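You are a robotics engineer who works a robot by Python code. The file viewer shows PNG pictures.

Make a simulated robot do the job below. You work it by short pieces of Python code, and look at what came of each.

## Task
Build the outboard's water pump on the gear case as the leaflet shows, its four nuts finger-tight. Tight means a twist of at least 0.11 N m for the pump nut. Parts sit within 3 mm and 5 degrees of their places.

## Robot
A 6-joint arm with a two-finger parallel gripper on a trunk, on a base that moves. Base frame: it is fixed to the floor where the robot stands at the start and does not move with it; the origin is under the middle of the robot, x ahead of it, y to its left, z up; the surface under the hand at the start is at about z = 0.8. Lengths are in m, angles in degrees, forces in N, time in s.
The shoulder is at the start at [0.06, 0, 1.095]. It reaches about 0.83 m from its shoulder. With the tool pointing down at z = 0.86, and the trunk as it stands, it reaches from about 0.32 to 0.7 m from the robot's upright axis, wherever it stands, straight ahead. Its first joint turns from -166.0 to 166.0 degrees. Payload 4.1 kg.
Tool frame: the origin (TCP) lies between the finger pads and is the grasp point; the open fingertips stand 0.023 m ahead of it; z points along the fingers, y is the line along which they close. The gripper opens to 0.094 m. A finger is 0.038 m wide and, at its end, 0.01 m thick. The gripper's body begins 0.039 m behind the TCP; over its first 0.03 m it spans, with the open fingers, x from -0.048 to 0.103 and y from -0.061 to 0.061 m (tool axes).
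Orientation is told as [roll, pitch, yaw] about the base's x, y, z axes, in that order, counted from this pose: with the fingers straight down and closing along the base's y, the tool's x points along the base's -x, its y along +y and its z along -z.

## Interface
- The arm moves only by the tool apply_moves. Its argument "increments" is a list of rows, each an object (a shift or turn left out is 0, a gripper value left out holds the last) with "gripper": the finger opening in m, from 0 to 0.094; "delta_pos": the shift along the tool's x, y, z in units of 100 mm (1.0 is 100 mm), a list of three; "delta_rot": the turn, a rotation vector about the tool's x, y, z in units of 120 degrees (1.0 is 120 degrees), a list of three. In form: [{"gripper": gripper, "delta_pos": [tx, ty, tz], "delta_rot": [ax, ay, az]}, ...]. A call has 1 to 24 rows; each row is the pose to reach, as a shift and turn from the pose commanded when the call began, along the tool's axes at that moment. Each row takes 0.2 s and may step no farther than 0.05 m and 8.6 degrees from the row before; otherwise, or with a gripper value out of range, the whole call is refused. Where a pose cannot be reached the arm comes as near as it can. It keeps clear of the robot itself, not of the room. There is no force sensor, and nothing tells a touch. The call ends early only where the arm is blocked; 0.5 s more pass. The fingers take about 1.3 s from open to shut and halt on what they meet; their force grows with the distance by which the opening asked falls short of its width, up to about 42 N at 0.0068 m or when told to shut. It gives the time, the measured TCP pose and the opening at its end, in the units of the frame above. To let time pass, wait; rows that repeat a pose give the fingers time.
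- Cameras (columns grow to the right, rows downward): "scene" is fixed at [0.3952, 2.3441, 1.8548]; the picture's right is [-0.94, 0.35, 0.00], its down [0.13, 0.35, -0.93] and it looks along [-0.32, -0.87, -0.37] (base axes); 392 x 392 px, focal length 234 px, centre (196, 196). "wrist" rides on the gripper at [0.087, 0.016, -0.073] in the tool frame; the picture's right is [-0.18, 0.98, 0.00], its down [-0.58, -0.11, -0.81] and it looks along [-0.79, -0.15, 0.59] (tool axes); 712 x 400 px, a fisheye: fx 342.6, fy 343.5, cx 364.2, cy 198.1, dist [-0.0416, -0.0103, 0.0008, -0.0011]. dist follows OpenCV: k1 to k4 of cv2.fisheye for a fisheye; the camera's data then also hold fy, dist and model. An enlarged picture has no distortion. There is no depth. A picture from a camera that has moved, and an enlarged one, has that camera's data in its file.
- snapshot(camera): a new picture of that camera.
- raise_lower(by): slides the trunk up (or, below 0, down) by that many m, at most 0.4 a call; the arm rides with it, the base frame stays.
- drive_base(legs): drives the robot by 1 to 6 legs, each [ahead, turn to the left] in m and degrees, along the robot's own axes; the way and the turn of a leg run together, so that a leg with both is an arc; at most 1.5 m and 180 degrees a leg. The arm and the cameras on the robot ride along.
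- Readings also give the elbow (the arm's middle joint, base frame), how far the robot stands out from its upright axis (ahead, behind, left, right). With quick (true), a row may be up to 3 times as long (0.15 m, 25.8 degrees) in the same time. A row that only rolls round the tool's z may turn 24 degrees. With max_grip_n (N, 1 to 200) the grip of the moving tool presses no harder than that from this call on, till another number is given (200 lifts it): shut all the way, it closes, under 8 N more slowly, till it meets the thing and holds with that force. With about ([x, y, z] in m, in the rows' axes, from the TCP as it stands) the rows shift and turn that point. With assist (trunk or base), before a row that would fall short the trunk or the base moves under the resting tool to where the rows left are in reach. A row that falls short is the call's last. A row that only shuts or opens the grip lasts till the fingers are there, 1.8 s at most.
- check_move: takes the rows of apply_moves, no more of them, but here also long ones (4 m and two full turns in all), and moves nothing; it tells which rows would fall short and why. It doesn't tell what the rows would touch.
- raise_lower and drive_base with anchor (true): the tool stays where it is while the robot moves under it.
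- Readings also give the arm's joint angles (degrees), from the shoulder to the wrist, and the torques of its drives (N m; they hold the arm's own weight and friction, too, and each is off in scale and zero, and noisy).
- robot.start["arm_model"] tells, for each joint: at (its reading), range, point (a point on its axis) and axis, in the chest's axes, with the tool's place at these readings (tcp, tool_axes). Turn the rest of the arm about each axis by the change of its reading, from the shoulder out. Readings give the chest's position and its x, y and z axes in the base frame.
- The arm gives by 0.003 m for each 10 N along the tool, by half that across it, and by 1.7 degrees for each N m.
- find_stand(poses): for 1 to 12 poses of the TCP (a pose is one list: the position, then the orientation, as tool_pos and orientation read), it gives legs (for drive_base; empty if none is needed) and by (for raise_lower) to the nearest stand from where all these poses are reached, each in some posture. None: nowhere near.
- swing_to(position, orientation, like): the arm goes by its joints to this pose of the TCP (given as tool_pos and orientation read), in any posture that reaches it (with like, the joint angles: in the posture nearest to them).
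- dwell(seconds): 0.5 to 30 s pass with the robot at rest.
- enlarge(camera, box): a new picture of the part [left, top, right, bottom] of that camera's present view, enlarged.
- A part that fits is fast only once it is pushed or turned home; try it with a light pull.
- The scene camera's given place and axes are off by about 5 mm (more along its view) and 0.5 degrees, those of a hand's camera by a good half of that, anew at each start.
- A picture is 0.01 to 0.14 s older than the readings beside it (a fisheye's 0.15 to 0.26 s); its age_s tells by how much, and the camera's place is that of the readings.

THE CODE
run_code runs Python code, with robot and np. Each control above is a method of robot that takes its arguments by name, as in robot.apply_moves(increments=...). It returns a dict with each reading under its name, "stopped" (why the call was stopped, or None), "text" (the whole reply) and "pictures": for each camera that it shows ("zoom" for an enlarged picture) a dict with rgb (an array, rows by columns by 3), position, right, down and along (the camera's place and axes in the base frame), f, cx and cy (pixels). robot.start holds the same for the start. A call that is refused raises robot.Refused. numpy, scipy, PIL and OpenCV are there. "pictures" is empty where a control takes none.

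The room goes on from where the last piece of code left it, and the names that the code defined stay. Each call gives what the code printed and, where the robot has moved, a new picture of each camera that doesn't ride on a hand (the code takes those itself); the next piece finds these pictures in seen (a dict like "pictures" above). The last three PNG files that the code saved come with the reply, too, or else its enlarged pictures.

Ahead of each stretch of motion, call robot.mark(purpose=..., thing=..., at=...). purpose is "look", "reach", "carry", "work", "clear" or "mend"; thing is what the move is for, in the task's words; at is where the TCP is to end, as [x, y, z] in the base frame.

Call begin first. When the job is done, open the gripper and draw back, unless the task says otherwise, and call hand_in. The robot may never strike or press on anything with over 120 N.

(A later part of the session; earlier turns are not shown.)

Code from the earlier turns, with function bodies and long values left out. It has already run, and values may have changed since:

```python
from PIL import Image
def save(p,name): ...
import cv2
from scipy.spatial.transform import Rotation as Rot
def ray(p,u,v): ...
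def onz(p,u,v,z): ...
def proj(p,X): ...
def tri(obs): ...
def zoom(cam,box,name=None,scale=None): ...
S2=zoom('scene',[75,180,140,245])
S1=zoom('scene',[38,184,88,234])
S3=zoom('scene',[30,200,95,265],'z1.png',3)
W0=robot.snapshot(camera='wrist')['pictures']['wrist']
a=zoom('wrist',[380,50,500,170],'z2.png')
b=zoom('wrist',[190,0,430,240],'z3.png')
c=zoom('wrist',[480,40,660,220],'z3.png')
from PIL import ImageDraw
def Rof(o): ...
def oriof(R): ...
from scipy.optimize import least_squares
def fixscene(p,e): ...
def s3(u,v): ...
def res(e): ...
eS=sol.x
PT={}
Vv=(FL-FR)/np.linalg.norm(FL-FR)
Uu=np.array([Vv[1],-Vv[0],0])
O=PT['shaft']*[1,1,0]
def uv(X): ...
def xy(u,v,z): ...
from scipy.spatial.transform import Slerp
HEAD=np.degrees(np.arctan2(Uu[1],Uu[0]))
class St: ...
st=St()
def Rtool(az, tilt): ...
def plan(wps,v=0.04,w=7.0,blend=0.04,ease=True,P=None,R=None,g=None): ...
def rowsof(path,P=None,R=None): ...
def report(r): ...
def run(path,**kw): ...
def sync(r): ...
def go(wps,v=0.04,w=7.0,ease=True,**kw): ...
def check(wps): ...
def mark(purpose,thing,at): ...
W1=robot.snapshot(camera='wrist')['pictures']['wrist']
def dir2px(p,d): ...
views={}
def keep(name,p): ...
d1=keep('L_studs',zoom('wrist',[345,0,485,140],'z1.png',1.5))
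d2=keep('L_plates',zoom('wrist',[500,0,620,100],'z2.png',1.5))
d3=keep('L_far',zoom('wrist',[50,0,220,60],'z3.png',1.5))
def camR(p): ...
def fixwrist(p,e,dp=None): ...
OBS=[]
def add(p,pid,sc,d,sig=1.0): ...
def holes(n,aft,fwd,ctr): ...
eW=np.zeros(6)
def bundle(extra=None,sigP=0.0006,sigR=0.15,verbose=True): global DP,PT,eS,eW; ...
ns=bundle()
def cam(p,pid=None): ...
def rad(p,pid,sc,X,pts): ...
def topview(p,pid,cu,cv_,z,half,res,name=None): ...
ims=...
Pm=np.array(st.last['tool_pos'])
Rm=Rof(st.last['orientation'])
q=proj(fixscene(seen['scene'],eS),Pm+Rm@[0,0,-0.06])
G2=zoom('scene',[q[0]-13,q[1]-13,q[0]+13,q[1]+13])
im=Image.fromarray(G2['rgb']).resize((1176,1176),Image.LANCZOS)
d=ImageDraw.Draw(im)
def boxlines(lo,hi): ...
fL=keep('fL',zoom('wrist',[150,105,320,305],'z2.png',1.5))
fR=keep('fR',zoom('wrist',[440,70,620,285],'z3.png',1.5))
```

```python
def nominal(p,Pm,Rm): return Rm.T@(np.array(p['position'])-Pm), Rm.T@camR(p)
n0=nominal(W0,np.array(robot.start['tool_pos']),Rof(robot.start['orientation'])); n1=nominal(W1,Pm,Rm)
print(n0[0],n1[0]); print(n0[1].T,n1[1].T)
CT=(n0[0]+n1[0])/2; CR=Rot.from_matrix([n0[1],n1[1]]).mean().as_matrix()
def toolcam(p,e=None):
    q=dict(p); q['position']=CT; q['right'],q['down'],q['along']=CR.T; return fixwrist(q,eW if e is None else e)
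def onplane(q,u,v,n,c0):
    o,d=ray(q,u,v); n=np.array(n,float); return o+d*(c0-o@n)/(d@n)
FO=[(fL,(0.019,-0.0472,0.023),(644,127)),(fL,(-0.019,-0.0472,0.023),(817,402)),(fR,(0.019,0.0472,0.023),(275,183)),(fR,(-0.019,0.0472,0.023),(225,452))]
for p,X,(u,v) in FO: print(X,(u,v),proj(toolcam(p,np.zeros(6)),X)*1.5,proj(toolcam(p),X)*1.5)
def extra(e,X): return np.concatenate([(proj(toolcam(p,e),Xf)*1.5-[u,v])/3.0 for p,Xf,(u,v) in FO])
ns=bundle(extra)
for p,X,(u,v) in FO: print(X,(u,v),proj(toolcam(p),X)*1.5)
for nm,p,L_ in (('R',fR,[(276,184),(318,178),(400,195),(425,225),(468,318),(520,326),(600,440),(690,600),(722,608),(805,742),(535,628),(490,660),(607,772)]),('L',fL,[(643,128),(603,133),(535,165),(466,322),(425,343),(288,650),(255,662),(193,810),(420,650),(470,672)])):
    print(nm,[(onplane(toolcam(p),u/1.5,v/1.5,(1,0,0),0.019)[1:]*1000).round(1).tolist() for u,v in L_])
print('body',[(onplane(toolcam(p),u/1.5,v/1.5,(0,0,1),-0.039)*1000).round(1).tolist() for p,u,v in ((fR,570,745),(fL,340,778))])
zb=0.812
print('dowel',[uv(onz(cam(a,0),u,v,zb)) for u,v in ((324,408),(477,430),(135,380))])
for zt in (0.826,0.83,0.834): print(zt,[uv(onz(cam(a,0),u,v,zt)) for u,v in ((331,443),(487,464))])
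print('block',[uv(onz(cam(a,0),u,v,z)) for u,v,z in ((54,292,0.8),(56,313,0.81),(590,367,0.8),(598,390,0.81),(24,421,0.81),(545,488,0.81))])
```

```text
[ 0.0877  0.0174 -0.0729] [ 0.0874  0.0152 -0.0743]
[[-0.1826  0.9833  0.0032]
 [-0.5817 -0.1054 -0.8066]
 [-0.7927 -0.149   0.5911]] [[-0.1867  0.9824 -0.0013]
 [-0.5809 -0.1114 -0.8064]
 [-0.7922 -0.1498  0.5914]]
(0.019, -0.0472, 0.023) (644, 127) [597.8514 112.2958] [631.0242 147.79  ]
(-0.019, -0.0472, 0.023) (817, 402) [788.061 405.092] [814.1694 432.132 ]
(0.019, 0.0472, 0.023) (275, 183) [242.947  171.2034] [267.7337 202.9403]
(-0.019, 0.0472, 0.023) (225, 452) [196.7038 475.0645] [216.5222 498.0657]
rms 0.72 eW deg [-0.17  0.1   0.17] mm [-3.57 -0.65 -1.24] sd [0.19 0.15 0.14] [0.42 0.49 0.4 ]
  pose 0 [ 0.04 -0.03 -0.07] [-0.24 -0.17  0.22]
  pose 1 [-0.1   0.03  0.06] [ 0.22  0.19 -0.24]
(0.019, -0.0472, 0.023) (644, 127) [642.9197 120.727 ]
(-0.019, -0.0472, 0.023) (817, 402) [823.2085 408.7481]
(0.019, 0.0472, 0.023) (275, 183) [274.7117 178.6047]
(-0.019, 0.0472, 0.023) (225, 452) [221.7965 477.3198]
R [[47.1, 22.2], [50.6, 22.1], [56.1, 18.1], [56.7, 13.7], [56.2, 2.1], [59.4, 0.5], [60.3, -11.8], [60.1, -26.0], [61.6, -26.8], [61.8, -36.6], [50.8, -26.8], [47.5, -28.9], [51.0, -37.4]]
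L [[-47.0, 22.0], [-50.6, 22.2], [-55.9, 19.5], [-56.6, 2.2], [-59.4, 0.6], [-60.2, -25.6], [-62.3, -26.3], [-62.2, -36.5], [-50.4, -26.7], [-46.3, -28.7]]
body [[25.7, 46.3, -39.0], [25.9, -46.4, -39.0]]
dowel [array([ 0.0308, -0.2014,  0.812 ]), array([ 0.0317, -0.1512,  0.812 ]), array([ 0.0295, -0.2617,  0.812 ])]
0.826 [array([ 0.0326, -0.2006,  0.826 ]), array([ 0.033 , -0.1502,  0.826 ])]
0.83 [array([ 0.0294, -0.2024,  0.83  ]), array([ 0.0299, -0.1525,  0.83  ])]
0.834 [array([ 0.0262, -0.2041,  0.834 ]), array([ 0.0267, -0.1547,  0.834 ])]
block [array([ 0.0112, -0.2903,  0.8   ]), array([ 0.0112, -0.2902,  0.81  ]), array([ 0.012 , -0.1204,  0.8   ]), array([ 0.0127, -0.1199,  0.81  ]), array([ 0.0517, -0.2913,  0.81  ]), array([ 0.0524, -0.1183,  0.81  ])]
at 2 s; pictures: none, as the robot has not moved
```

```python
AM=robot.start['arm_model']; JI=[0,1,3,4,5,6]
AT=np.array(AM['at'])[JI]; AX=np.array(AM['axis'])[JI]; AX/=np.linalg.norm(AX,axis=1)[:,None]; AP=np.array(AM['point'])[JI]; LIM=np.array(AM['range'])[JI]
TA=Rot.from_matrix(np.array(AM['tool_axes']).T).as_matrix(); TP=np.array(AM['tcp'])
def rodr(a,t):
    K=np.array([[0,-a[2],a[1]],[a[2],0,-a[0]],[-a[1],a[0],0]]); return np.eye(3)+np.sin(t)*K+(1-np.cos(t))*K@K
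def chest_of(r): return np.array(r['chest position']),np.array(r['chest axes']).T
def chest_at(u,v,h,z=1.095): return xy(u,v,z),Rot.from_euler('z',HEAD+h,degrees=True).as_matrix()
st.chest=chest_of(st.last)
def fk(q,ch=None,full=False):
    t,R=st.chest if ch is None else ch; pts=[];axs=[]
    for i in range(6):
        pts.append(t+R@AP[i]); axs.append(R@AX[i]); Ri=rodr(AX[i],np.radians(q[i]-AT[i])); t=t+R@(AP[i]-Ri@AP[i]); R=R@Ri
    if full: return t+R@TP,R@TA,np.array(pts),np.array(axs)
    return t+R@TP,R@TA
def ik(P,R,q0,ch=None,it=80):
    q=np.array(q0,float)
    for _ in range(it):
        p,r,pts,axs=fk(q,ch,True); e=np.r_[P-p,0.2*Rot.from_matrix(R@r.T).as_rotvec()]
        if np.linalg.norm(e)<2e-5: break
        J=np.vstack([np.cross(axs,p-pts).T,0.2*axs.T]); dq=np.degrees(J.T@np.linalg.solve(J@J.T+1e-5*np.eye(6),e))
        q=np.clip(q+dq*min(1,12/np.abs(dq).max()),LIM[:,0],LIM[:,1])
    return q,np.linalg.norm(e)
def qnow(): return np.array(st.last['joint angles'])[JI]
print(fk(qnow())[0]-st.P)
def Rup(az,tilt=60): return Rtool(az+180,-tilt)   # hand points along az, camera on top
CU=np.array([-0.019,0,0.023]); CD=np.array([0.019,0,0.023])  # lowest finger corner, camera up / down
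def fwd(az): return np.cos(np.radians(az))*Uu+np.sin(np.radians(az))*Vv
def up(u,v,z,az,s=0,tilt=60):
    R=Rup(az,tilt); return xy(u,v,z)-s*fwd(az)-R@CU,R
def dn(u,v,z,az,s=0,tilt=45):
    R=Rtool(az,tilt); return xy(u,v,z)-s*fwd(az)-R@CD,R
w1=cam(W1,1); s1=fixscene(S1,eS)
LBR=tri([(w1,303,29),(s1,1070/3,625/3)])[0]; LTL=tri([(w1,420,206),(s1,42/3,482/3)])[0]; LBL=onz(s1,632/3,1103/3,0.8); print(uv(LBR),uv(LTL),uv(LBL))
s2=fixscene(S2,eS); cc=cam(c,0); bb=cam(b,0)
print('case tail',uv(onz(cc,366,291,0.872)),'plate tail',uv(tri([(cc,425,100),(s2,903/3,545/3)])[0]))
print('tray',[uv(onz(bb,u,v,0.825)) for u,v in((258,362),(497,395),(484,507),(275,485))])
NUT={k:uv(onz(s2,u/3,v/3,0.805)) for k,(u,v) in {'A':(188,692),'B':(993,224),'C':(1028,248),'D':(1044,301),'old':(274,234)}.items()}; print(NUT)
SH=np.array([0.0016,-0.0015])
def rodpts(u,v,z0,z1,r): return [(*xy(u,v,z),r) for z in np.linspace(z0,z1-r*0.5,max(2,int((z1-z0)/0.004)))]
def slab(u0,u1,v0,v1,z,step=0.008): return [(*xy(u,v,z),0) for u in np.linspace(u0,u1,int((u1-u0)/step)+2) for v in np.linspace(v0,v1,int((v1-v0)/step)+2)]
OBST={}
def setcase(SH):
    OBST['shaft']=rodpts(*SH,0.872,1.0625,0.006); OBST['rod']=rodpts(SH[0]+0.092,SH[1],0.872,0.9224,0.004)
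    OBST['studs']=sum([rodpts(SH[0]+i*0.036,SH[1]+j*0.02,0.872,0.9375,0.004) for i in(-1,1) for j in(-1,1)],[])
setcase(SH)
ell=lambda uc,a_,b_,z:[p for p in slab(uc-a_,uc+a_,-b_,b_,z) if ((uv(np.array(p[:3]))[0]-uc)/a_)**2+(uv(np.array(p[:3]))[1]/b_)**2<1.05]
OBST['case']=ell(-0.022,0.152,0.056,0.872)+ell(-0.022,0.152,0.056,0.84)+ell(-0.06,0.19,0.072,0.81)
OBST['tube']=rodpts(0.029,-0.2615,0.81,0.908,0.005); OBST['tray']=slab(0.055,0.17,-0.53,-0.36,0.827,0.015)
OBST['holder']=slab(0.011,0.053,-0.291,-0.119,0.811); OBST['dow1']=rodpts(0.0305,-0.2018,0.81,0.83,0.004); OBST['dow2']=rodpts(0.031,-0.152,0.81,0.83,0.004)
OBST['leaflet']=[(*(LBL+(LBR-LBL)*i+(LTL-LBL)*j),0.003) for i in np.linspace(0,1,30) for j in np.linspace(0,1,22)]
for n,k in (('base','base_c'),('plate','plate_c'),('red','red_c'),('green','green_c')):
    u,v,z=uv(PT[k]); OBST[n]=slab(u-0.047,u+0.047,v-0.029,v+0.029,z)
u,v,z=uv(PT['hous_c']); OBST['hous']=slab(u-0.08,u+0.047,v-0.029,v+0.029,z)
OBST['rails']=slab(-0.1505,-0.1435,0.11,0.47,0.815,0.0035)+slab(-0.0905,-0.0835,0.11,0.47,0.815,0.0035)
for n,r_ in (('yellow',.009),('orange',.009),('white',.015),('imp',.021),('blue1',.012),('blue2',.012),('brass',.012),('cup',.024)):
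    u,v,z=uv(PT[n]); OBST[n]=[(*xy(u+r_*np.cos(t),v+r_*np.sin(t),z),0) for t in np.arange(0,6.28,0.4)]
for k,p in NUT.items(): OBST['nut'+k]=[(*xy(p[0],p[1],0.803),0.009 if k!='old' else 0.022)]
def sdbox(X,lo,hi):
    d=np.maximum(np.array(lo)-X,X-np.array(hi)); return np.linalg.norm(np.maximum(d,0),axis=1)+np.minimum(d.max(1),0)
def sdcap(X,A,B,r):
    A=np.array(A,float);B=np.array(B,float);t=np.clip((X-A)@(B-A)/max((B-A)@(B-A),1e-12),0,1); return np.linalg.norm(X-A-t[:,None]*(B-A),axis=1)-r
def sdcyl(X,z0,z1,r):
    d=np.c_[np.hypot(X[:,0],X[:,1])-r,np.maximum(z0-X[:,2],X[:,2]-z1)]; return np.linalg.norm(np.maximum(d,0),axis=1)+np.minimum(d.max(1),0)
def clear(P,R,g,q,ch=None,skip=()):
    ks=[k for k in OBST if k not in skip]; A=np.vstack([np.array(OBST[k]) for k in ks]); lab=np.concatenate([[k]*len(OBST[k]) for k in ks])
    X=A[:,:3]; T=(X-P)@R; Ta=T.copy(); Ta[:,1]=abs(Ta[:,1]); h=g/2; _,_,pts,axs=fk(q,ch,True)
    Tc=(T-CT)@CR
    D={'tip':sdbox(Ta,(-.019,h,.001),(.019,h+.01,.023)),'finger':sdbox(Ta,(-.019,h,-.026),(.019,h+.0132,.001)),'block':sdbox(Ta,(-.02,h,-.039),(.02,h+.0155,-.026)),
       'body':sdbox(T,(-.026,-.047,-.08),(.026,.047,-.039)),'bump':sdbox(T,(-.048,-.021,-.079),(-.025,.021,-.039)),'flange':sdcyl(T,-.1,-.08,.038),'wrist':np.minimum(sdcyl(T,-.177,-.1,.046),sdcap(T,(0,0,-.177),(0,0,-.177),.056)),
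       'camera':np.minimum(sdbox(Tc,(-.014,-.014,-.026),(.014,.014,.002)),sdcap(T,(.03,.006,-.095),(.085,.015,-.08),.006)),
       'fore':sdcap(X,pts[3],pts[4],.045),'elbow':sdcap(X,pts[2],pts[3],.06)}
    out=[(round(float((d-A[:,3]).min())*1000,1),k,str(lab[(d-A[:,3]).argmin()])) for k,d in D.items()]
    for k,cs in (('tip',[(x,y*(h+.01),.023) for x in(-.019,.019) for y in(-1,1)]),('bump',[(-.048,y,-.039) for y in(-.02,.02)]),('body',[(x,y*(max(h+.015,.047)),-.03) for x in(-.026,.026) for y in(-1,1)]),('camera',[(.092,.016,-.061),(.11,.016,-.074)])):
        out.append((round(float(min((P+R@np.array(x))[2] for x in cs)-0.8)*1000,1),k,'bench'))
    return sorted(out)
chA=chest_at(-0.47,-0.19,20)
tests={'brass':(up(.298,-.41,.802,-42),.05),'rod':(up(.0935,-.0015,.875,-80),.035),'yellow':(up(.037,.279,.803,-20),.04),'green':(up(-.116,.421,.807,0,.005),.066),'base':(up(-.11,.1485,.81,0,.005),.066),'caseHi':(up(*SH,1.07,0,.005),.058),'caseLo':(up(*SH,.876,0,.005),.066),'blue1':(up(-.188,-.159,.801,-70),.04),'blue2':(up(-.093,-.548,.801,-80),.04),'sealHi':(up(*SH,1.07,-90),.024),'sealLo':(up(*SH,.893,-90),.03),'imp':(up(-.03,-.237,.803,-30),.055),'white':(up(.304,-.174,.802,-22),.045),'orange':(up(.245,-.331,.805,-38),.04)}
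for k,((P,R),g) in tests.items():
    W=uv(P-0.177*R[:,2]); q,e=ik(P,R,[20-np.degrees(np.arctan2(W[1]+.17,W[0]+.414)),30,80,-100,50,-50],chA); print(k,q.round(0),round(e,4),clear(P,R,g,q,chA)[:3])
```

```text
[-0.0021  0.0002 -0.001 ]
[ 0.2228 -0.0161  0.805 ] [0.3452 0.4209 1.0675] [0.2048 0.3995 0.8   ]
case tail [-0.1454  0.0054  0.872 ] plate tail [-0.2231  0.0014  0.8108]
tray [array([ 0.0386, -0.4961,  0.825 ]), array([ 0.041 , -0.3479,  0.825 ]), array([ 0.1464, -0.3448,  0.825 ]), array([ 0.1467, -0.4967,  0.825 ])]
{'A': array([0.1214, 0.1664, 0.805 ]), 'B': array([-0.1369, -0.536 ,  0.805 ]), 'C': array([-0.173 , -0.4888,  0.805 ]), 'D': array([-0.2081, -0.3905,  0.805 ]), 'old': array([ 0.3635, -0.5326,  0.805 ])}
brass [ 33.  84.  44. -98.  25. -66.] 0.0 [(-3.1, 'bump', 'orange'), (2.0, 'tip', 'bench'), (7.9, 'bump', 'bench')]
rod [-15.  67.  63. -52.  87. -44.] 0.0 [(3.1, 'tip', 'case'), (3.8, 'body', 'studs'), (13.5, 'finger', 'rod')]
yellow [-40.  79.  54. -73.  63. -54.] 0.0 [(3.0, 'tip', 'bench'), (8.9, 'bump', 'bench'), (9.9, 'bump', 'red')]
green [-58.  83.  44. -71.  63. -61.] 0.0 [(3.7, 'tip', 'green'), (3.8, 'finger', 'green'), (7.0, 'tip', 'bench')]
base [ -47.   52.  121. -109.   58.   -7.] 0.0 [(3.7, 'finger', 'base'), (3.7, 'tip', 'base'), (4.0, 'block', 'base')]
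caseHi [ -14.    1.  136. -110.   31.  -48.] 0.0 [(25.2, 'tip', 'shaft'), (37.4, 'finger', 'shaft'), (59.6, 'block', 'shaft')]
caseLo [ -14.   37.  135. -143.   54.   -5.] 0.0 [(1.4, 'body', 'studs'), (4.1, 'tip', 'case'), (9.0, 'block', 'studs')]
blue1 [-24.  53. 139. -73.  56.  13.] 0.0 [(1.0, 'tip', 'bench'), (6.4, 'tip', 'blue1'), (6.9, 'bump', 'bench')]
blue2 [  57.   55.  116. -132.   54.   -8.] 0.0 [(1.0, 'tip', 'bench'), (3.0, 'finger', 'nutB'), (4.7, 'tip', 'nutB')]
sealHi [-19.  38.  81. -44. 103. -44.] 0.0 [(9.9, 'tip', 'shaft'), (25.1, 'finger', 'shaft'), (50.1, 'block', 'shaft')]
sealLo [-19.  57.  82. -43.  89. -31.] 0.0 [(3.8, 'finger', 'studs'), (7.1, 'tip', 'studs'), (7.8, 'block', 'studs')]
imp [  17.   52.  138. -149.   69.    6.] 0.0 [(3.0, 'tip', 'bench'), (6.6, 'tip', 'imp'), (8.9, 'bump', 'bench')]
white [  14.   75.   61. -118.   27.  -44.] 0.0 [(2.0, 'tip', 'bench'), (7.3, 'tip', 'white'), (7.9, 'bump', 'bench')]
orange [  27.   69.   75. -124.   33.  -35.] 0.0 [(5.0, 'tip', 'bench'), (10.7, 'tip', 'orange'), (10.9, 'bump', 'bench')]
at 2 s; pictures: none, as the robot has not moved
```

```python
OBST['tray']=slab(0.038,0.148,-0.497,-0.345,0.827,0.012)
tg=xy(-0.47,-0.185,0); ang=np.degrees(np.arctan2(tg[1],tg[0])); dist=np.hypot(tg[0],tg[1]); print(tg,ang,dist)
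hfin=HEAD+17
chA=chest_at(-0.47,-0.185,17); endP=fk(qnow(),chA)[0]
mark('reach','brass bushing',endP)
before=robot.snapshot(camera='wrist'); print({k:before[k] for k in ('tool_pos','orientation','joint angles')} if 'tool_pos' in before else before.keys())
oldch=st.chest; Pold,Rold=st.P.copy(),st.R.copy()
r=robot.drive_base(legs=[[0,float(ang)],[float(dist),0],[0,float(hfin-ang)]])
print(r['text']); st.chest=chest_of(r); sync(r); st.last=r
print('axis',uv(np.r_[r['robot x, y, heading'][:2],0]),r['robot x, y, heading'][2]-HEAD)
W2=robot.snapshot(camera='wrist')['pictures']['wrist']; save(W2,'w.png')
print(nominal(W2,st.P,st.R), fk(qnow())[0]-st.P)
```

```text
[ 0.0509 -0.0976  0.    ] -62.46940395325978 0.11004046233923742
dict_keys(['stopped', 'text', 'taken', 'pictures'])
time: 8.7
tool_pos: [0.4569, -0.3682, 1.1488]
orientation: [-0.2, -27.1, 32.1]
gripper_width: 0.0937
joint angles: [45.3, 10.0, 0.0, 101.5, 29.3, 66.5, -91.7]
joint torques: [-0.14, -12.74, 0.2, -6.94, 0.58, 0.12, -0.01]
elbow: [0.1687, -0.1649, 1.3961]
trunk travel left (down, up): [-0.525, 0.065]
robot x, y, heading: [0.0491, -0.0973, -2.9]
stands out: [0.474, 0.255, 0.27, 0.355]
chest position: [0.0498, -0.0973, 1.0938]
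chest axes: [[0.9987, -0.0505, 0.0], [0.0505, 0.9987, 0.0001], [0.0, -0.0001, 1.0]]
axis [-0.4718 -0.1853  0.    ] 16.759735178650796
(array([ 0.0886,  0.0166, -0.073 ]), array([[-0.184 , -0.5804, -0.7932],
       [ 0.9829, -0.1084, -0.1488],
       [ 0.0003, -0.8071,  0.5904]])) [-0.001   0.0001 -0.0012]
at 9 s; pictures: scene, w.png
```

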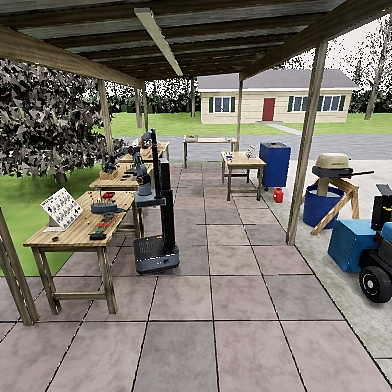

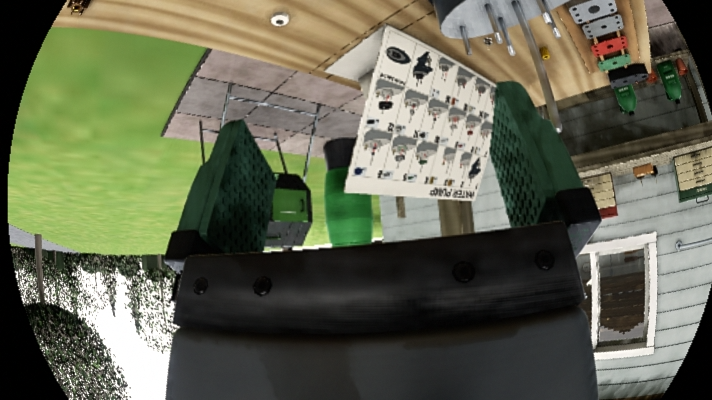

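```python
def show(p,name,pts=None,sc=1.5,pid=None,curves=None,q=None):
    im=Image.fromarray(p['rgb']).resize((int(p['rgb'].shape[1]*sc),int(p['rgb'].shape[0]*sc)),Image.LANCZOS); d=ImageDraw.Draw(im)
    q=q or cam(p,pid); out={}
    for n in (pts or []):
        X=PT[n]
        if (X-q['position'])@q['along']<=0: continue
        u,v=proj(q,X)*sc
        if 0<u<im.width and 0<v<im.height: d.line([u-4,v,u+4,v],fill='magenta'); d.line([u,v-4,u,v+4],fill='magenta'); out[n]=(round(u),round(v))
    for cv_ in (curves or []):
        for u,v in np.atleast_2d(proj(q,cv_))*sc: d.ellipse([u-1,v-1,u+1,v+1],fill='magenta')
    im.save(name)
    if out: print(out)
e1=keep('B_studs',zoom('wrist',[450,0,590,140])); show(e1,'z1.png',list(PT))
e2=zoom('wrist',[55,0,105,25]); save(e2,'z2.png')
e3=zoom('wrist',[350,150,400,200]); Image.fromarray(e3['rgb']).rotate(180).save('z3.png')
```

```text
{'shaft': (594, 972), 'studNL': (706, 403), 'studNR': (661, 312), 'studNLb': (648, 179), 'yellow': (581, 557), 'cup': (412, 877), 'sNL': (696, 418), 'sNR': (649, 332), 'base_fR': (891, 165), 'base_fM': (901, 206), 'base_fL': (911, 245), 'plate_fR': (960, 275), 'plate_fM': (967, 307), 'plate_fL': (974, 339), 'red_fR': (990, 407), 'red_fM': (995, 433), 'red_fL': (1002, 458), 'green_fR': (1015, 513), 'green_fL': (1023, 552), 'rod': (128, 612), 'rodb': (105, 456), 'sFR': (306, 521), 'sFRb': (265, 291), 'sFL': (368, 582), 'sFLb': (330, 367)}
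at 9 s; pictures: z1.png, z2.png, z3.png
```

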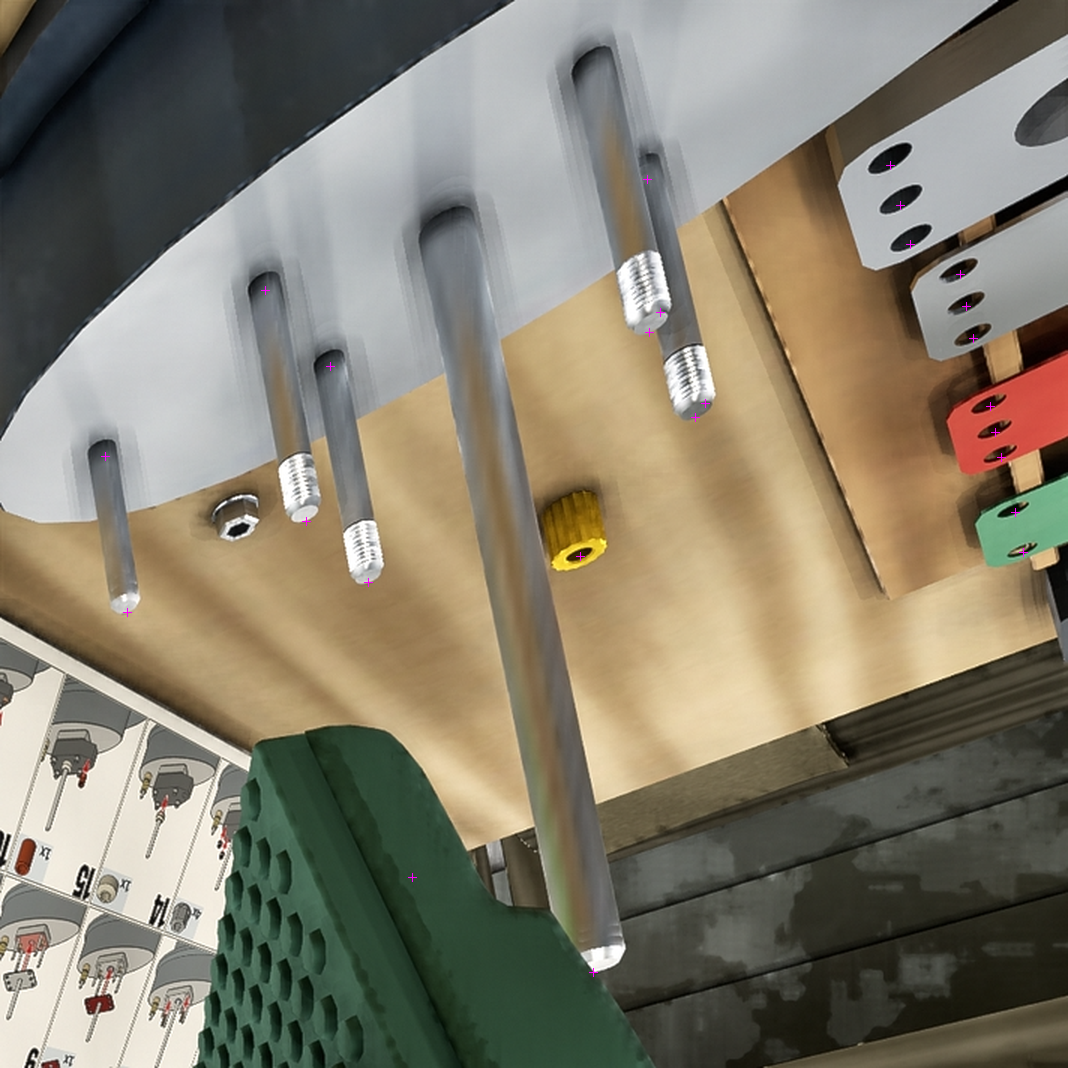

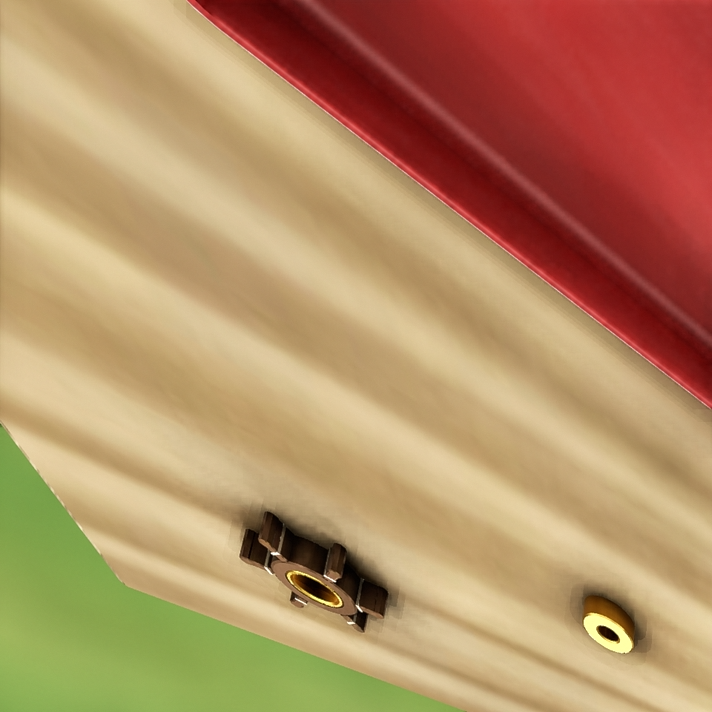

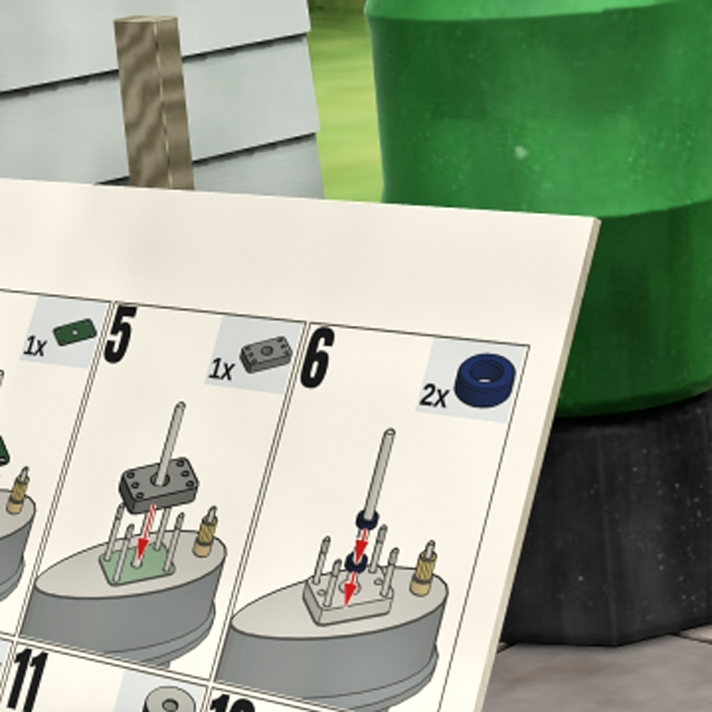

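```python
add(e1,2,1.5,{'shaft':(594,960),'sNL':(696,409),'sNR':(650,323),'sFR':(306,512),'sFL':(367,576),'rod':(126,607),'yellow':(579,555),'base_fR':(890,158),'base_fM':(901,199),'base_fL':(911,238),'plate_fR':(959,270),'plate_fM':(966,303),'plate_fL':(973,335),'red_fR':(988,403),'red_fM':(994,429),'red_fL':(1000,455),'green_fR':(1013,509),'green_fL':(1022,549),'nutA':(238,528)})
add(e2,2,1,{'brass':(608,633)}); add(S2,'S',3,{'nutA':(188,684)},0.8)
def wp(PR,g=None,v=0.04,mode='l',seed=None,w=7.5): return dict(P=np.array(PR[0]),R=PR[1],g=g,v=v,mode=mode,seed=seed,w=w)
def plan2(wps,h=1.0,skip=(),quiet=False,start=None,ch=None):
    P,R,g,q=(st.P,st.R,st.g,qnow()) if start is None else start
    q,e=ik(P,R,q,ch); Q=[q];T=[0.];G=[g];PP=[P];RR=[R]
    for w in wps:
        g=g if w['g'] is None else w['g']
        ang=np.degrees(Rot.from_matrix(R.T@w['R']).magnitude()); n=max(2,int(max(np.linalg.norm(w['P']-P)/0.015,ang/4))+1)
        if w['mode']=='j':
            q1,e=ik(w['P'],w['R'],q if w['seed'] is None else w['seed'],ch,200); n=max(n,int(abs(q1-q).max()/4))
            if e>3e-4: print('IK miss',e,q1.round(0))
        sl=Slerp([0,1],Rot.from_matrix([R,w['R']])); q0=q
        for k in range(1,n+1):
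            if w['mode']=='j':
                q=q0+(q1-q0)*k/n; p,r_=fk(q,ch) if k<n else (w['P'],w['R'])
            else:
                p=P+(w['P']-P)*k/n; r_=sl(k/n).as_matrix(); q,e=ik(p,r_,q,ch)
                if e>3e-4: print('IK miss',round(e,4),q.round(0))
            T.append(T[-1]+max(np.linalg.norm(p-PP[-1])/w['v'],np.degrees(Rot.from_matrix(RR[-1].T@r_).magnitude())/w['w'],abs(q-Q[-1]).max()/max(12,w['w']),1e-3))
            Q.append(q);G.append(g);PP.append(p);RR.append(r_)
        P,R=w['P'],w['R']
    T=np.array(T);Q=np.array(Q);PP=np.array(PP); sl=Slerp(T,Rot.from_matrix(RR)); h=min(h,T[-1]/2); n=max(1,int(np.ceil(T[-1]+2*h*0.9))); path=[];qs=[]
    for k in range(1,n+1):
        t=-h+(T[-1]+2*h)*k/n; ts=np.clip(t+np.linspace(-h,h,9),0,T[-1])
        path.append((np.array([np.interp(ts,T,PP[:,j]).mean() for j in range(3)]),sl(ts).mean().as_matrix(),G[min(max(np.searchsorted(T,t),1),len(T)-1)])); qs.append(np.array([np.interp(ts,T,Q[:,j]).mean() for j in range(6)]))
    if not quiet:
        worst={}
        for k,((p,r_,g_),q_) in enumerate(zip(path,qs)):
            for d_,a_,b_ in clear(p,r_,g_,q_,ch,skip):
                if d_<worst.get((a_,b_),(1e9,))[0]: worst[(a_,b_)]=(d_,k)
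        print(len(path),'rows; end q',qs[-1].round(0),'range',np.min(qs,0).round(0),np.max(qs,0).round(0)); print('  clear',[(*k,*v) for k,v in sorted(worst.items(),key=lambda x:x[1])[:5]])
    st.qend=qs[-1]
    return path
def chk(path):
    step=int(np.ceil(len(path)/24)); print(robot.check_move(increments=rowsof(path[::-1][::step][::-1]))['text'])
ns=bundle(extra)
for n in ('brass','rod','shaft','sNL','sNR','sFL','sFR','yellow','nutA'): print(n,(uv(PT[n])*1000).round(1))
ub,vb,zb=uv(PT['brass'])
pre=up(ub,vb,0.835,-38,0.0,55)
path=plan2([wp(up(ub-0.02,vb+0.015,0.92,-38,0,55),0.045,mode='j',seed=[33,70,50,-98,25,-66]),wp(pre)]); chk(path)
print([uv(p[0]).round(2).tolist() for p in path])
```

```text
rms 0.71 eW deg [-0.12  0.05  0.2 ] mm [-3.47 -0.56 -1.17] sd [0.18 0.14 0.13] [0.39 0.47 0.4 ]
  pose 0 [ 0.04  0.02 -0.11] [-0.5  -0.21  0.17]
  pose 1 [-0.09  0.03  0.  ] [-0.26 -0.05 -0.87]
  pose 2 [ 0.   -0.01  0.06] [0.83 0.3  0.57]
brass [ 299.3 -412.2  813.2]
rod [ 94.6  -2.7 924.7]
shaft [   2.3   -3.4 1064.6]
sNL [-33.4  17.5 939.5]
sNR [-33.5 -22.1 939.2]
sFL [ 38.7  16.5 939.8]
sFR [ 38.  -23.1 939.7]
yellow [ 39.2 277.8 821.5]
nutA [122.2 164.3 809.4]
21 rows; end q [ 31.  78.  47. -81.  20. -85.] range [ 30.  11.  47. -83.  20. -91.] [ 45.  78. 101.  27.  66. -83.]
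  clear [('tip', 'brass', 22.2, 20), ('bump', 'orange', 31.1, 20), ('tip', 'bench', 35.0, 20), ('finger', 'brass', 36.1, 20), ('bump', 'bench', 46.8, 20)]
every row is in reach
[[0.01, -0.31, 1.14], [0.01, -0.32, 1.13], [0.02, -0.34, 1.12], [0.04, -0.36, 1.1], [0.05, -0.37, 1.09], [0.06, -0.39, 1.08], [0.08, -0.4, 1.06], [0.1, -0.42, 1.05], [0.11, -0.43, 1.05], [0.13, -0.43, 1.04], [0.15, -0.44, 1.03], [0.17, -0.44, 1.02], [0.19, -0.44, 1.01], [0.21, -0.43, 1.0], [0.23, -0.42, 0.99], [0.25, -0.41, 0.97], [0.26, -0.4, 0.96], [0.27, -0.4, 0.93], [0.28, -0.4, 0.9], [0.29, -0.41, 0.87], [0.29, -0.41, 0.86]]
at 9 s; pictures: scene
```

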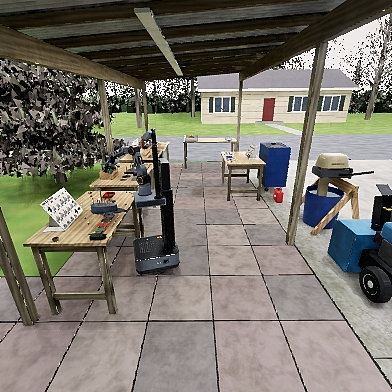

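```python
LOG=[]; st.pid=2
def look(name='w.png'):
    p=robot.snapshot(camera='wrist')['pictures']['wrist']; st.W=p; st.pid+=1
    if name: Image.fromarray(p['rgb']).resize((1068,600),Image.LANCZOS).save(name)
    Pm=np.array(st.last['tool_pos']); Rm=Rof(st.last['orientation'])
    LOG.append(dict(pid=st.pid,Pc=st.P.copy(),Rc=st.R.copy(),Pm=Pm,Rm=Rm,cp=np.array(p['position']),cR=camR(p),q=qnow(),chest=chest_of(st.last)))
    Rk=camR(p)@CR.T; Pk=np.array(p['position'])-Rk@CT
    print('pid',st.pid,'cam-based tool minus cmd mm',(np.array([(Pk-st.P)@Uu,(Pk-st.P)@Vv,(Pk-st.P)[2]])*1000).round(1),'deg',np.degrees(Rot.from_matrix(Rk@st.R.T).as_rotvec()).round(2))
    return p
def zat(X,half=35,name=None,key=None):
    u,v=proj(cam(st.W),X); box=[max(0,u-half),max(0,v-half),min(712,u+half),min(400,v+half)]
    p=keep(key or 'tmp',zoom('wrist',box)); p['pid']=st.pid
    if name: Image.fromarray(p['rgb']).resize((1068,1068),Image.LANCZOS).save(name)
    return p
mark('reach','brass bushing',pre[0])
r=run(path); look()
z=zat(PT['brass'],45,key='brass_pre'); show(z,'z1.png',['brass'])
```

```text
t 13.3 uv [ 0.293  -0.4059  0.8642] err mm [-0.   1.4  0.4] deg [-0.03  0.05 -0.02] w 0.0452 stop None
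  q [31.0, 77.3, 0.0, 47.5, -82.1, 19.3, -84.2] tq [-0.12, -25.55, 0.05, -6.92, -0.44, 0.09, 0.08] chest [0.0499, -0.0973, 1.0938]
pid 3 cam-based tool minus cmd mm [-0.4  0.8 -0.6] deg [ 0.13 -0.03 -0.02]
{'brass': (525, 545)}
at 13 s; pictures: scene, w.png, z1.png
```

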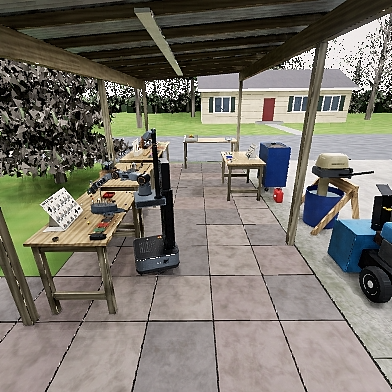

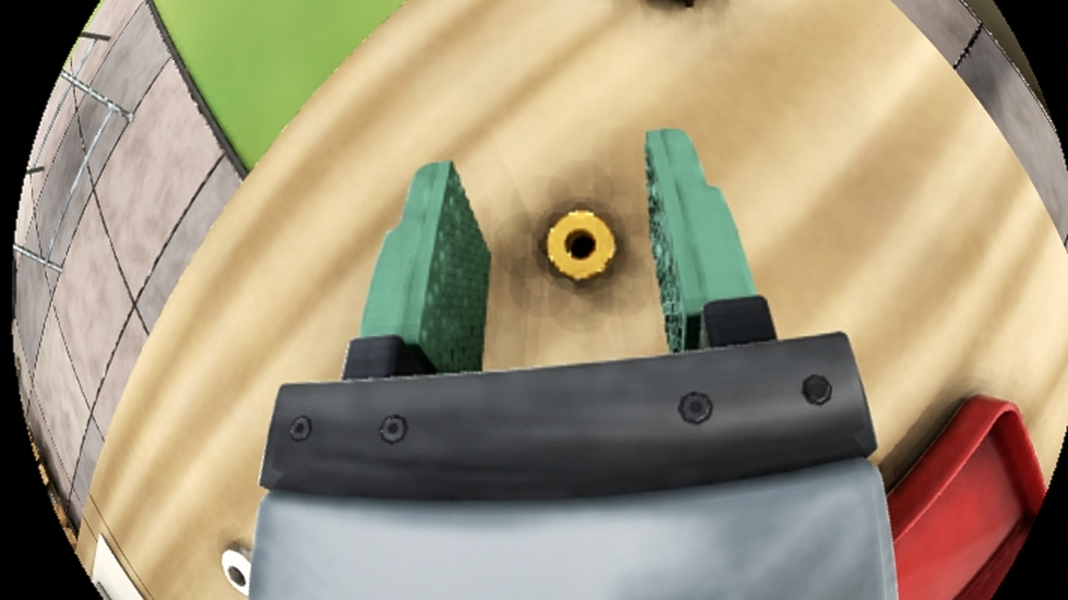

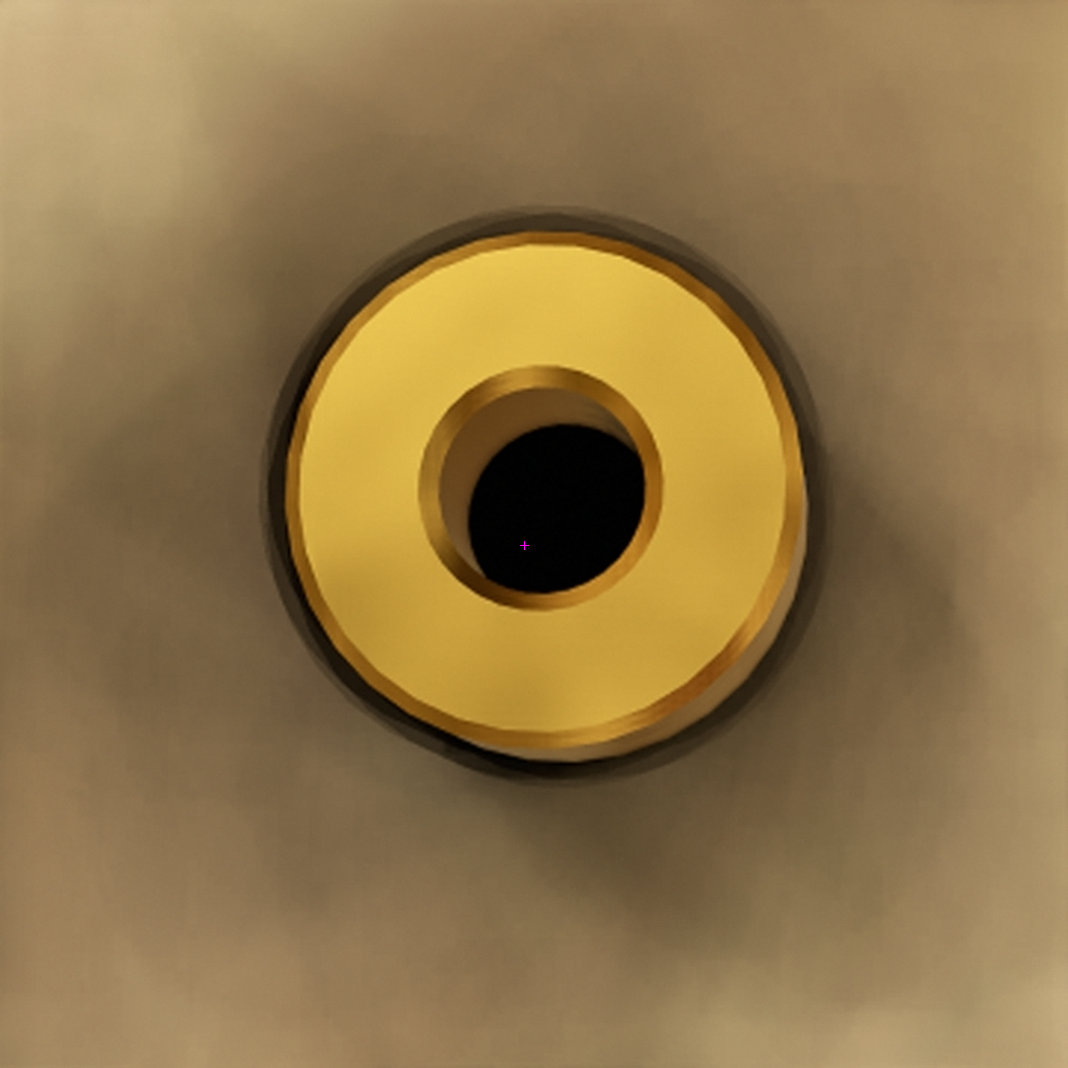

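```python
from scipy.ndimage import map_coordinates, gaussian_filter
CT=np.array([0.0873,0.0163,-0.0732])
def camC(p,P=None,R=None):
    P=p['Pc'] if P is None else P; R=p['Rc'] if R is None else R
    q=dict(p); q['position']=P+R@CT; q['right'],q['down'],q['along']=(R@CR).T; return fixwrist(q,eW)
def circ(C,r,n=72,e1=None,e2=None,a0=0,a1=360):
    e1=Uu if e1 is None else e1; e2=Vv if e2 is None else e2; t=np.radians(np.linspace(a0,a1,n,endpoint=(a1-a0)<360))
    return C+r*(np.outer(np.cos(t),e1)+np.outer(np.sin(t),e2))
def fitcirc(p,q,C,r,win=0.0006,sign=0,arcs=((0,360),),fixr=False,chan=None,e1=None,e2=None,verbose=True):
    # rim of a level circle; sign +1: brighter outside
    e1=Uu if e1 is None else e1; e2=Vv if e2 is None else e2
    img=p['rgb'].astype(float); img=img.mean(2) if chan is None else img@np.array(chan,float); img=gaussian_filter(img,0.8); C=np.array(C,float)
    t=np.radians(np.concatenate([np.arange(a0,a1,3.) for a0,a1 in arcs])); D=np.outer(np.cos(t),e1)+np.outer(np.sin(t),e2)
    for w_ in (win,win*0.6,win*0.4):
        s=np.linspace(-w_,w_,61); X=C+D[:,None,:]*(r+s)[None,:,None]; px=proj(q,X.reshape(-1,3))-0.5
        I=map_coordinates(img,[px[:,1],px[:,0]],order=1,mode='nearest').reshape(len(t),-1); g_=gaussian_filter(np.gradient(I,axis=1),(0,1.5)); g_=abs(g_) if sign==0 else g_*sign
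        k=g_.argmax(1); m=g_.max(1); ok=(k>0)&(k<60)&(m>0.25*np.median(m)); E=X[np.arange(len(t)),k][ok]; xy_=np.c_[(E-C)@e1,(E-C)@e2]
        f=lambda x:(np.hypot(xy_[:,0]-x[0],xy_[:,1]-x[1])-(r if fixr else x[2]))*1e4
        s_=least_squares(f,[0,0,r],loss='cauchy',f_scale=0.6,x_scale=1e-3); C=C+s_.x[0]*e1+s_.x[1]*e2; r=r if fixr else s_.x[2]
    if verbose: print('circle',(uv(C)*1000).round(2),'dia',round(r*2000,2),'n',ok.sum(),'mad mm',round(np.median(abs(s_.fun))/10,3))
    return C,r
z=views['brass_pre']; q=camC(z)
C,r_=fitcirc(z,q,onz(q,541/1.5,488/1.5,0.813),0.0104,sign=-1); C2,r2=fitcirc(z,q,C,0.0053,sign=1)
add(z,z['pid'],1,{'brass':proj(q,C)},1.0)
ns=bundle(extra)
for n in ('brass','rod','shaft','white','orange','yellow','blue1','imp'): print(n,(uv(PT[n])*1000).round(1))
# heights of parts from their flanks
def height(p,pid,sc,X,u,v,r):
    o,d=ray(cam(p,pid),u/sc,v/sc); dh=d[:2]/np.linalg.norm(d[:2]); t=((X-o)[:2]@dh-r)/np.linalg.norm(d[:2]); return round((o+d*t)[2]*1000,1)
print('foot z: brass',height(b,0,1,PT['brass'],393,589,0.011),'orange',height(b,0,1,PT['orange'],487,562,0.009),'white',height(b,0,1,PT['white'],645,614,0.0142),'yellow',height(e1,2,1.5,PT['yellow'],567,491,0.009),height(d1,1,1.5,PT['yellow'],963,374,0.009),'cup',height(d1,1,1.5,PT['cup'],870,815,0.0235))
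zf=keep('f45',zoom('wrist',[270,70,470,250])); hw=st.last['gripper_width']/2
show(zf,'z1.png',q=toolcam(zf),curves=[np.array([(x,s*hw,z_) for x in np.linspace(-.019,.019,20) for s in(-1,1) for z_ in (0.023,)]+[(x,s*hw,z_) for x in(-.019,.019) for s in(-1,1) for z_ in np.linspace(-.027,.023,26)])])
```

```text
circle [ 301.19 -415.31  813.  ] dia 20.5 n 120 mad mm 0.016
circle [ 301.19 -415.31  813.  ] dia 10.34 n 120 mad mm 0.008
rms 0.71 eW deg [-0.1  -0.04  0.15] mm [-3.3  -0.35 -1.63] sd [0.16 0.12 0.12] [0.35 0.44 0.39]
  pose 0 [ 0.04  0.01 -0.16] [-0.57 -0.24  0.16]
  pose 1 [-0.12  0.03 -0.01] [-0.16 -0.05 -0.99]
  pose 2 [-0.03 -0.    0.04] [0.76 0.1  0.69]
  pose 3 [0.04 0.   0.01] [-0.    0.22 -0.01]
brass [ 300.5 -413.9  812.6]
rod [ 95.1  -3.3 924.3]
shaft [   2.6   -3.7 1064.3]
white [ 306.2 -176.8  810. ]
orange [ 246.1 -333.7  819.5]
yellow [ 40.  277.  820.8]
blue1 [-186.3 -159.9  805.9]
imp [ -28.4 -239.   816.6]
foot z: brass 801.3 orange 802.2 white 801.3 yellow 798.4 799.6 cup 799.1
at 13 s; pictures: z1.png
```

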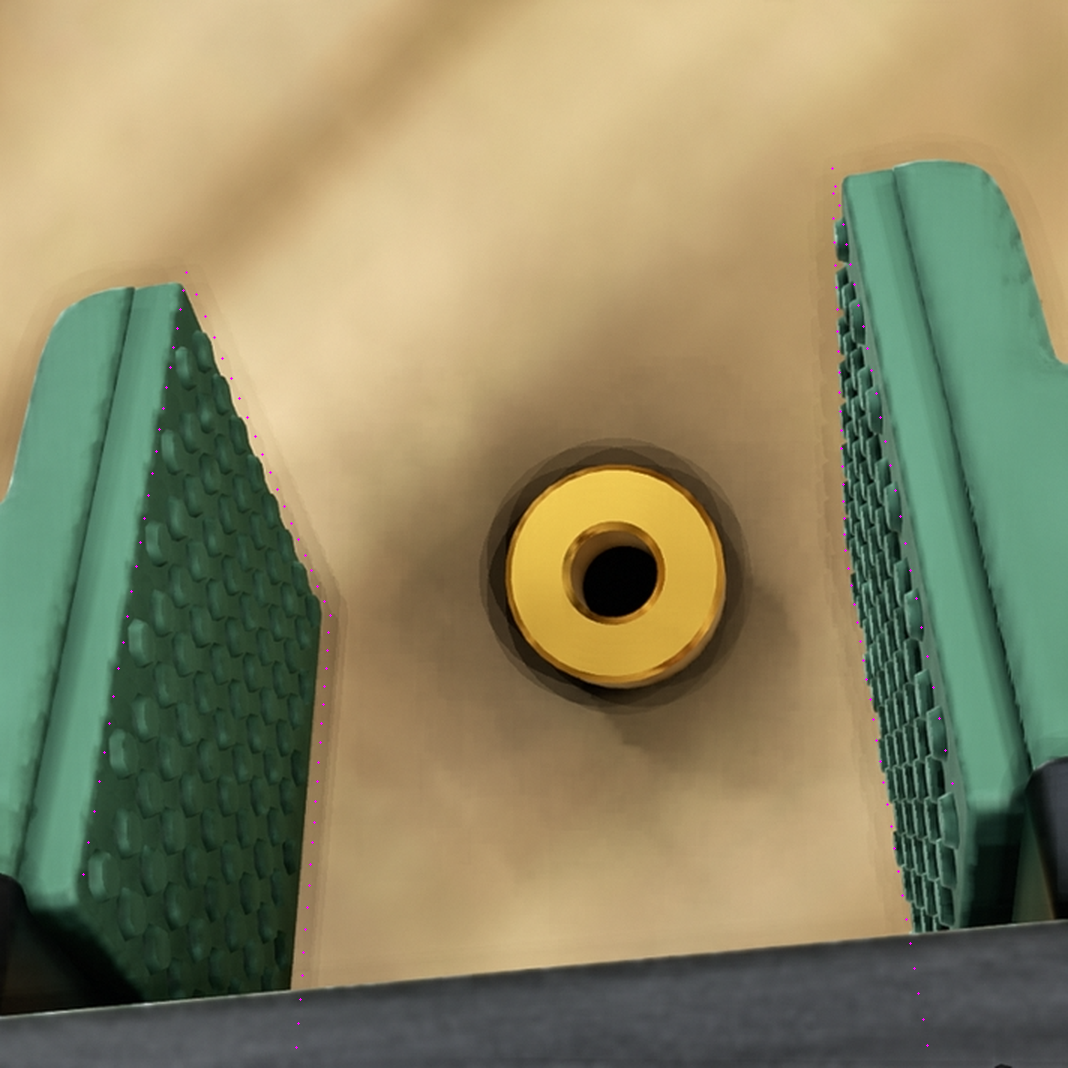

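```python
q=camC(views['brass_pre']); C,r_=fitcirc(views['brass_pre'],q,onz(q,541/1.5,488/1.5,0.8125),0.0104,sign=-1)
ub,vb,_=uv(C)
def grip(g,n=1): return [(st.P.copy(),st.R.copy(),g)]*n
def then(path,g,n=1): return path+[(path[-1][0],path[-1][1],g)]*n
gp=up(ub,vb,0.8028,-38,-0.001,55)
path=plan2([wp(gp,0.036,v=0.02)],skip=('brass',))
mark('reach','brass bushing',gp[0])
r=run(then(path,0.0175)); look()
z=zat(C,40,key='brass_grip'); q=camC(z); C1,r1=fitcirc(z,q,C,0.0104,win=0.0012,sign=-1); fitcirc(z,q,C1,0.0052,sign=1); show(z,'z1.png',q=q,curves=[circ(C1,r1)])
```

```text
circle [ 301.22 -415.2   812.5 ] dia 20.62 n 120 mad mm 0.016
4 rows; end q [ 31.  84.  39. -79.  19. -87.] range [ 31.  79.  39. -81.  19. -87.] [ 31.  84.  46. -79.  19. -85.]
  clear [('tip', 'bench', 2.8, 3), ('bump', 'orange', 9.0, 3), ('bump', 'bench', 14.6, 3), ('body', 'bench', 27.5, 3), ('body', 'orange', 28.1, 3)]
t 15.5 uv [ 0.2945 -0.4103  0.8315] err mm [-1.2  0.6 -0.1] deg [0.12 0.   0.04] w 0.021 stop None
  q [31.3, 83.9, 0.0, 40.1, -80.2, 19.2, -86.4] tq [-0.02, -24.68, 0.15, -7.16, -0.25, 0.04, 0.0] chest [0.0499, -0.0972, 1.0938]
pid 4 cam-based tool minus cmd mm [-0.5 -0.2  0.5] deg [0.12 0.01 0.05]
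circle [ 300.79 -414.19  812.5 ] dia 21.09 n 115 mad mm 0.106
circle [ 300.56 -414.45  812.5 ] dia 10.38 n 114 mad mm 0.008
at 16 s; pictures: scene, w.png, z1.png
```

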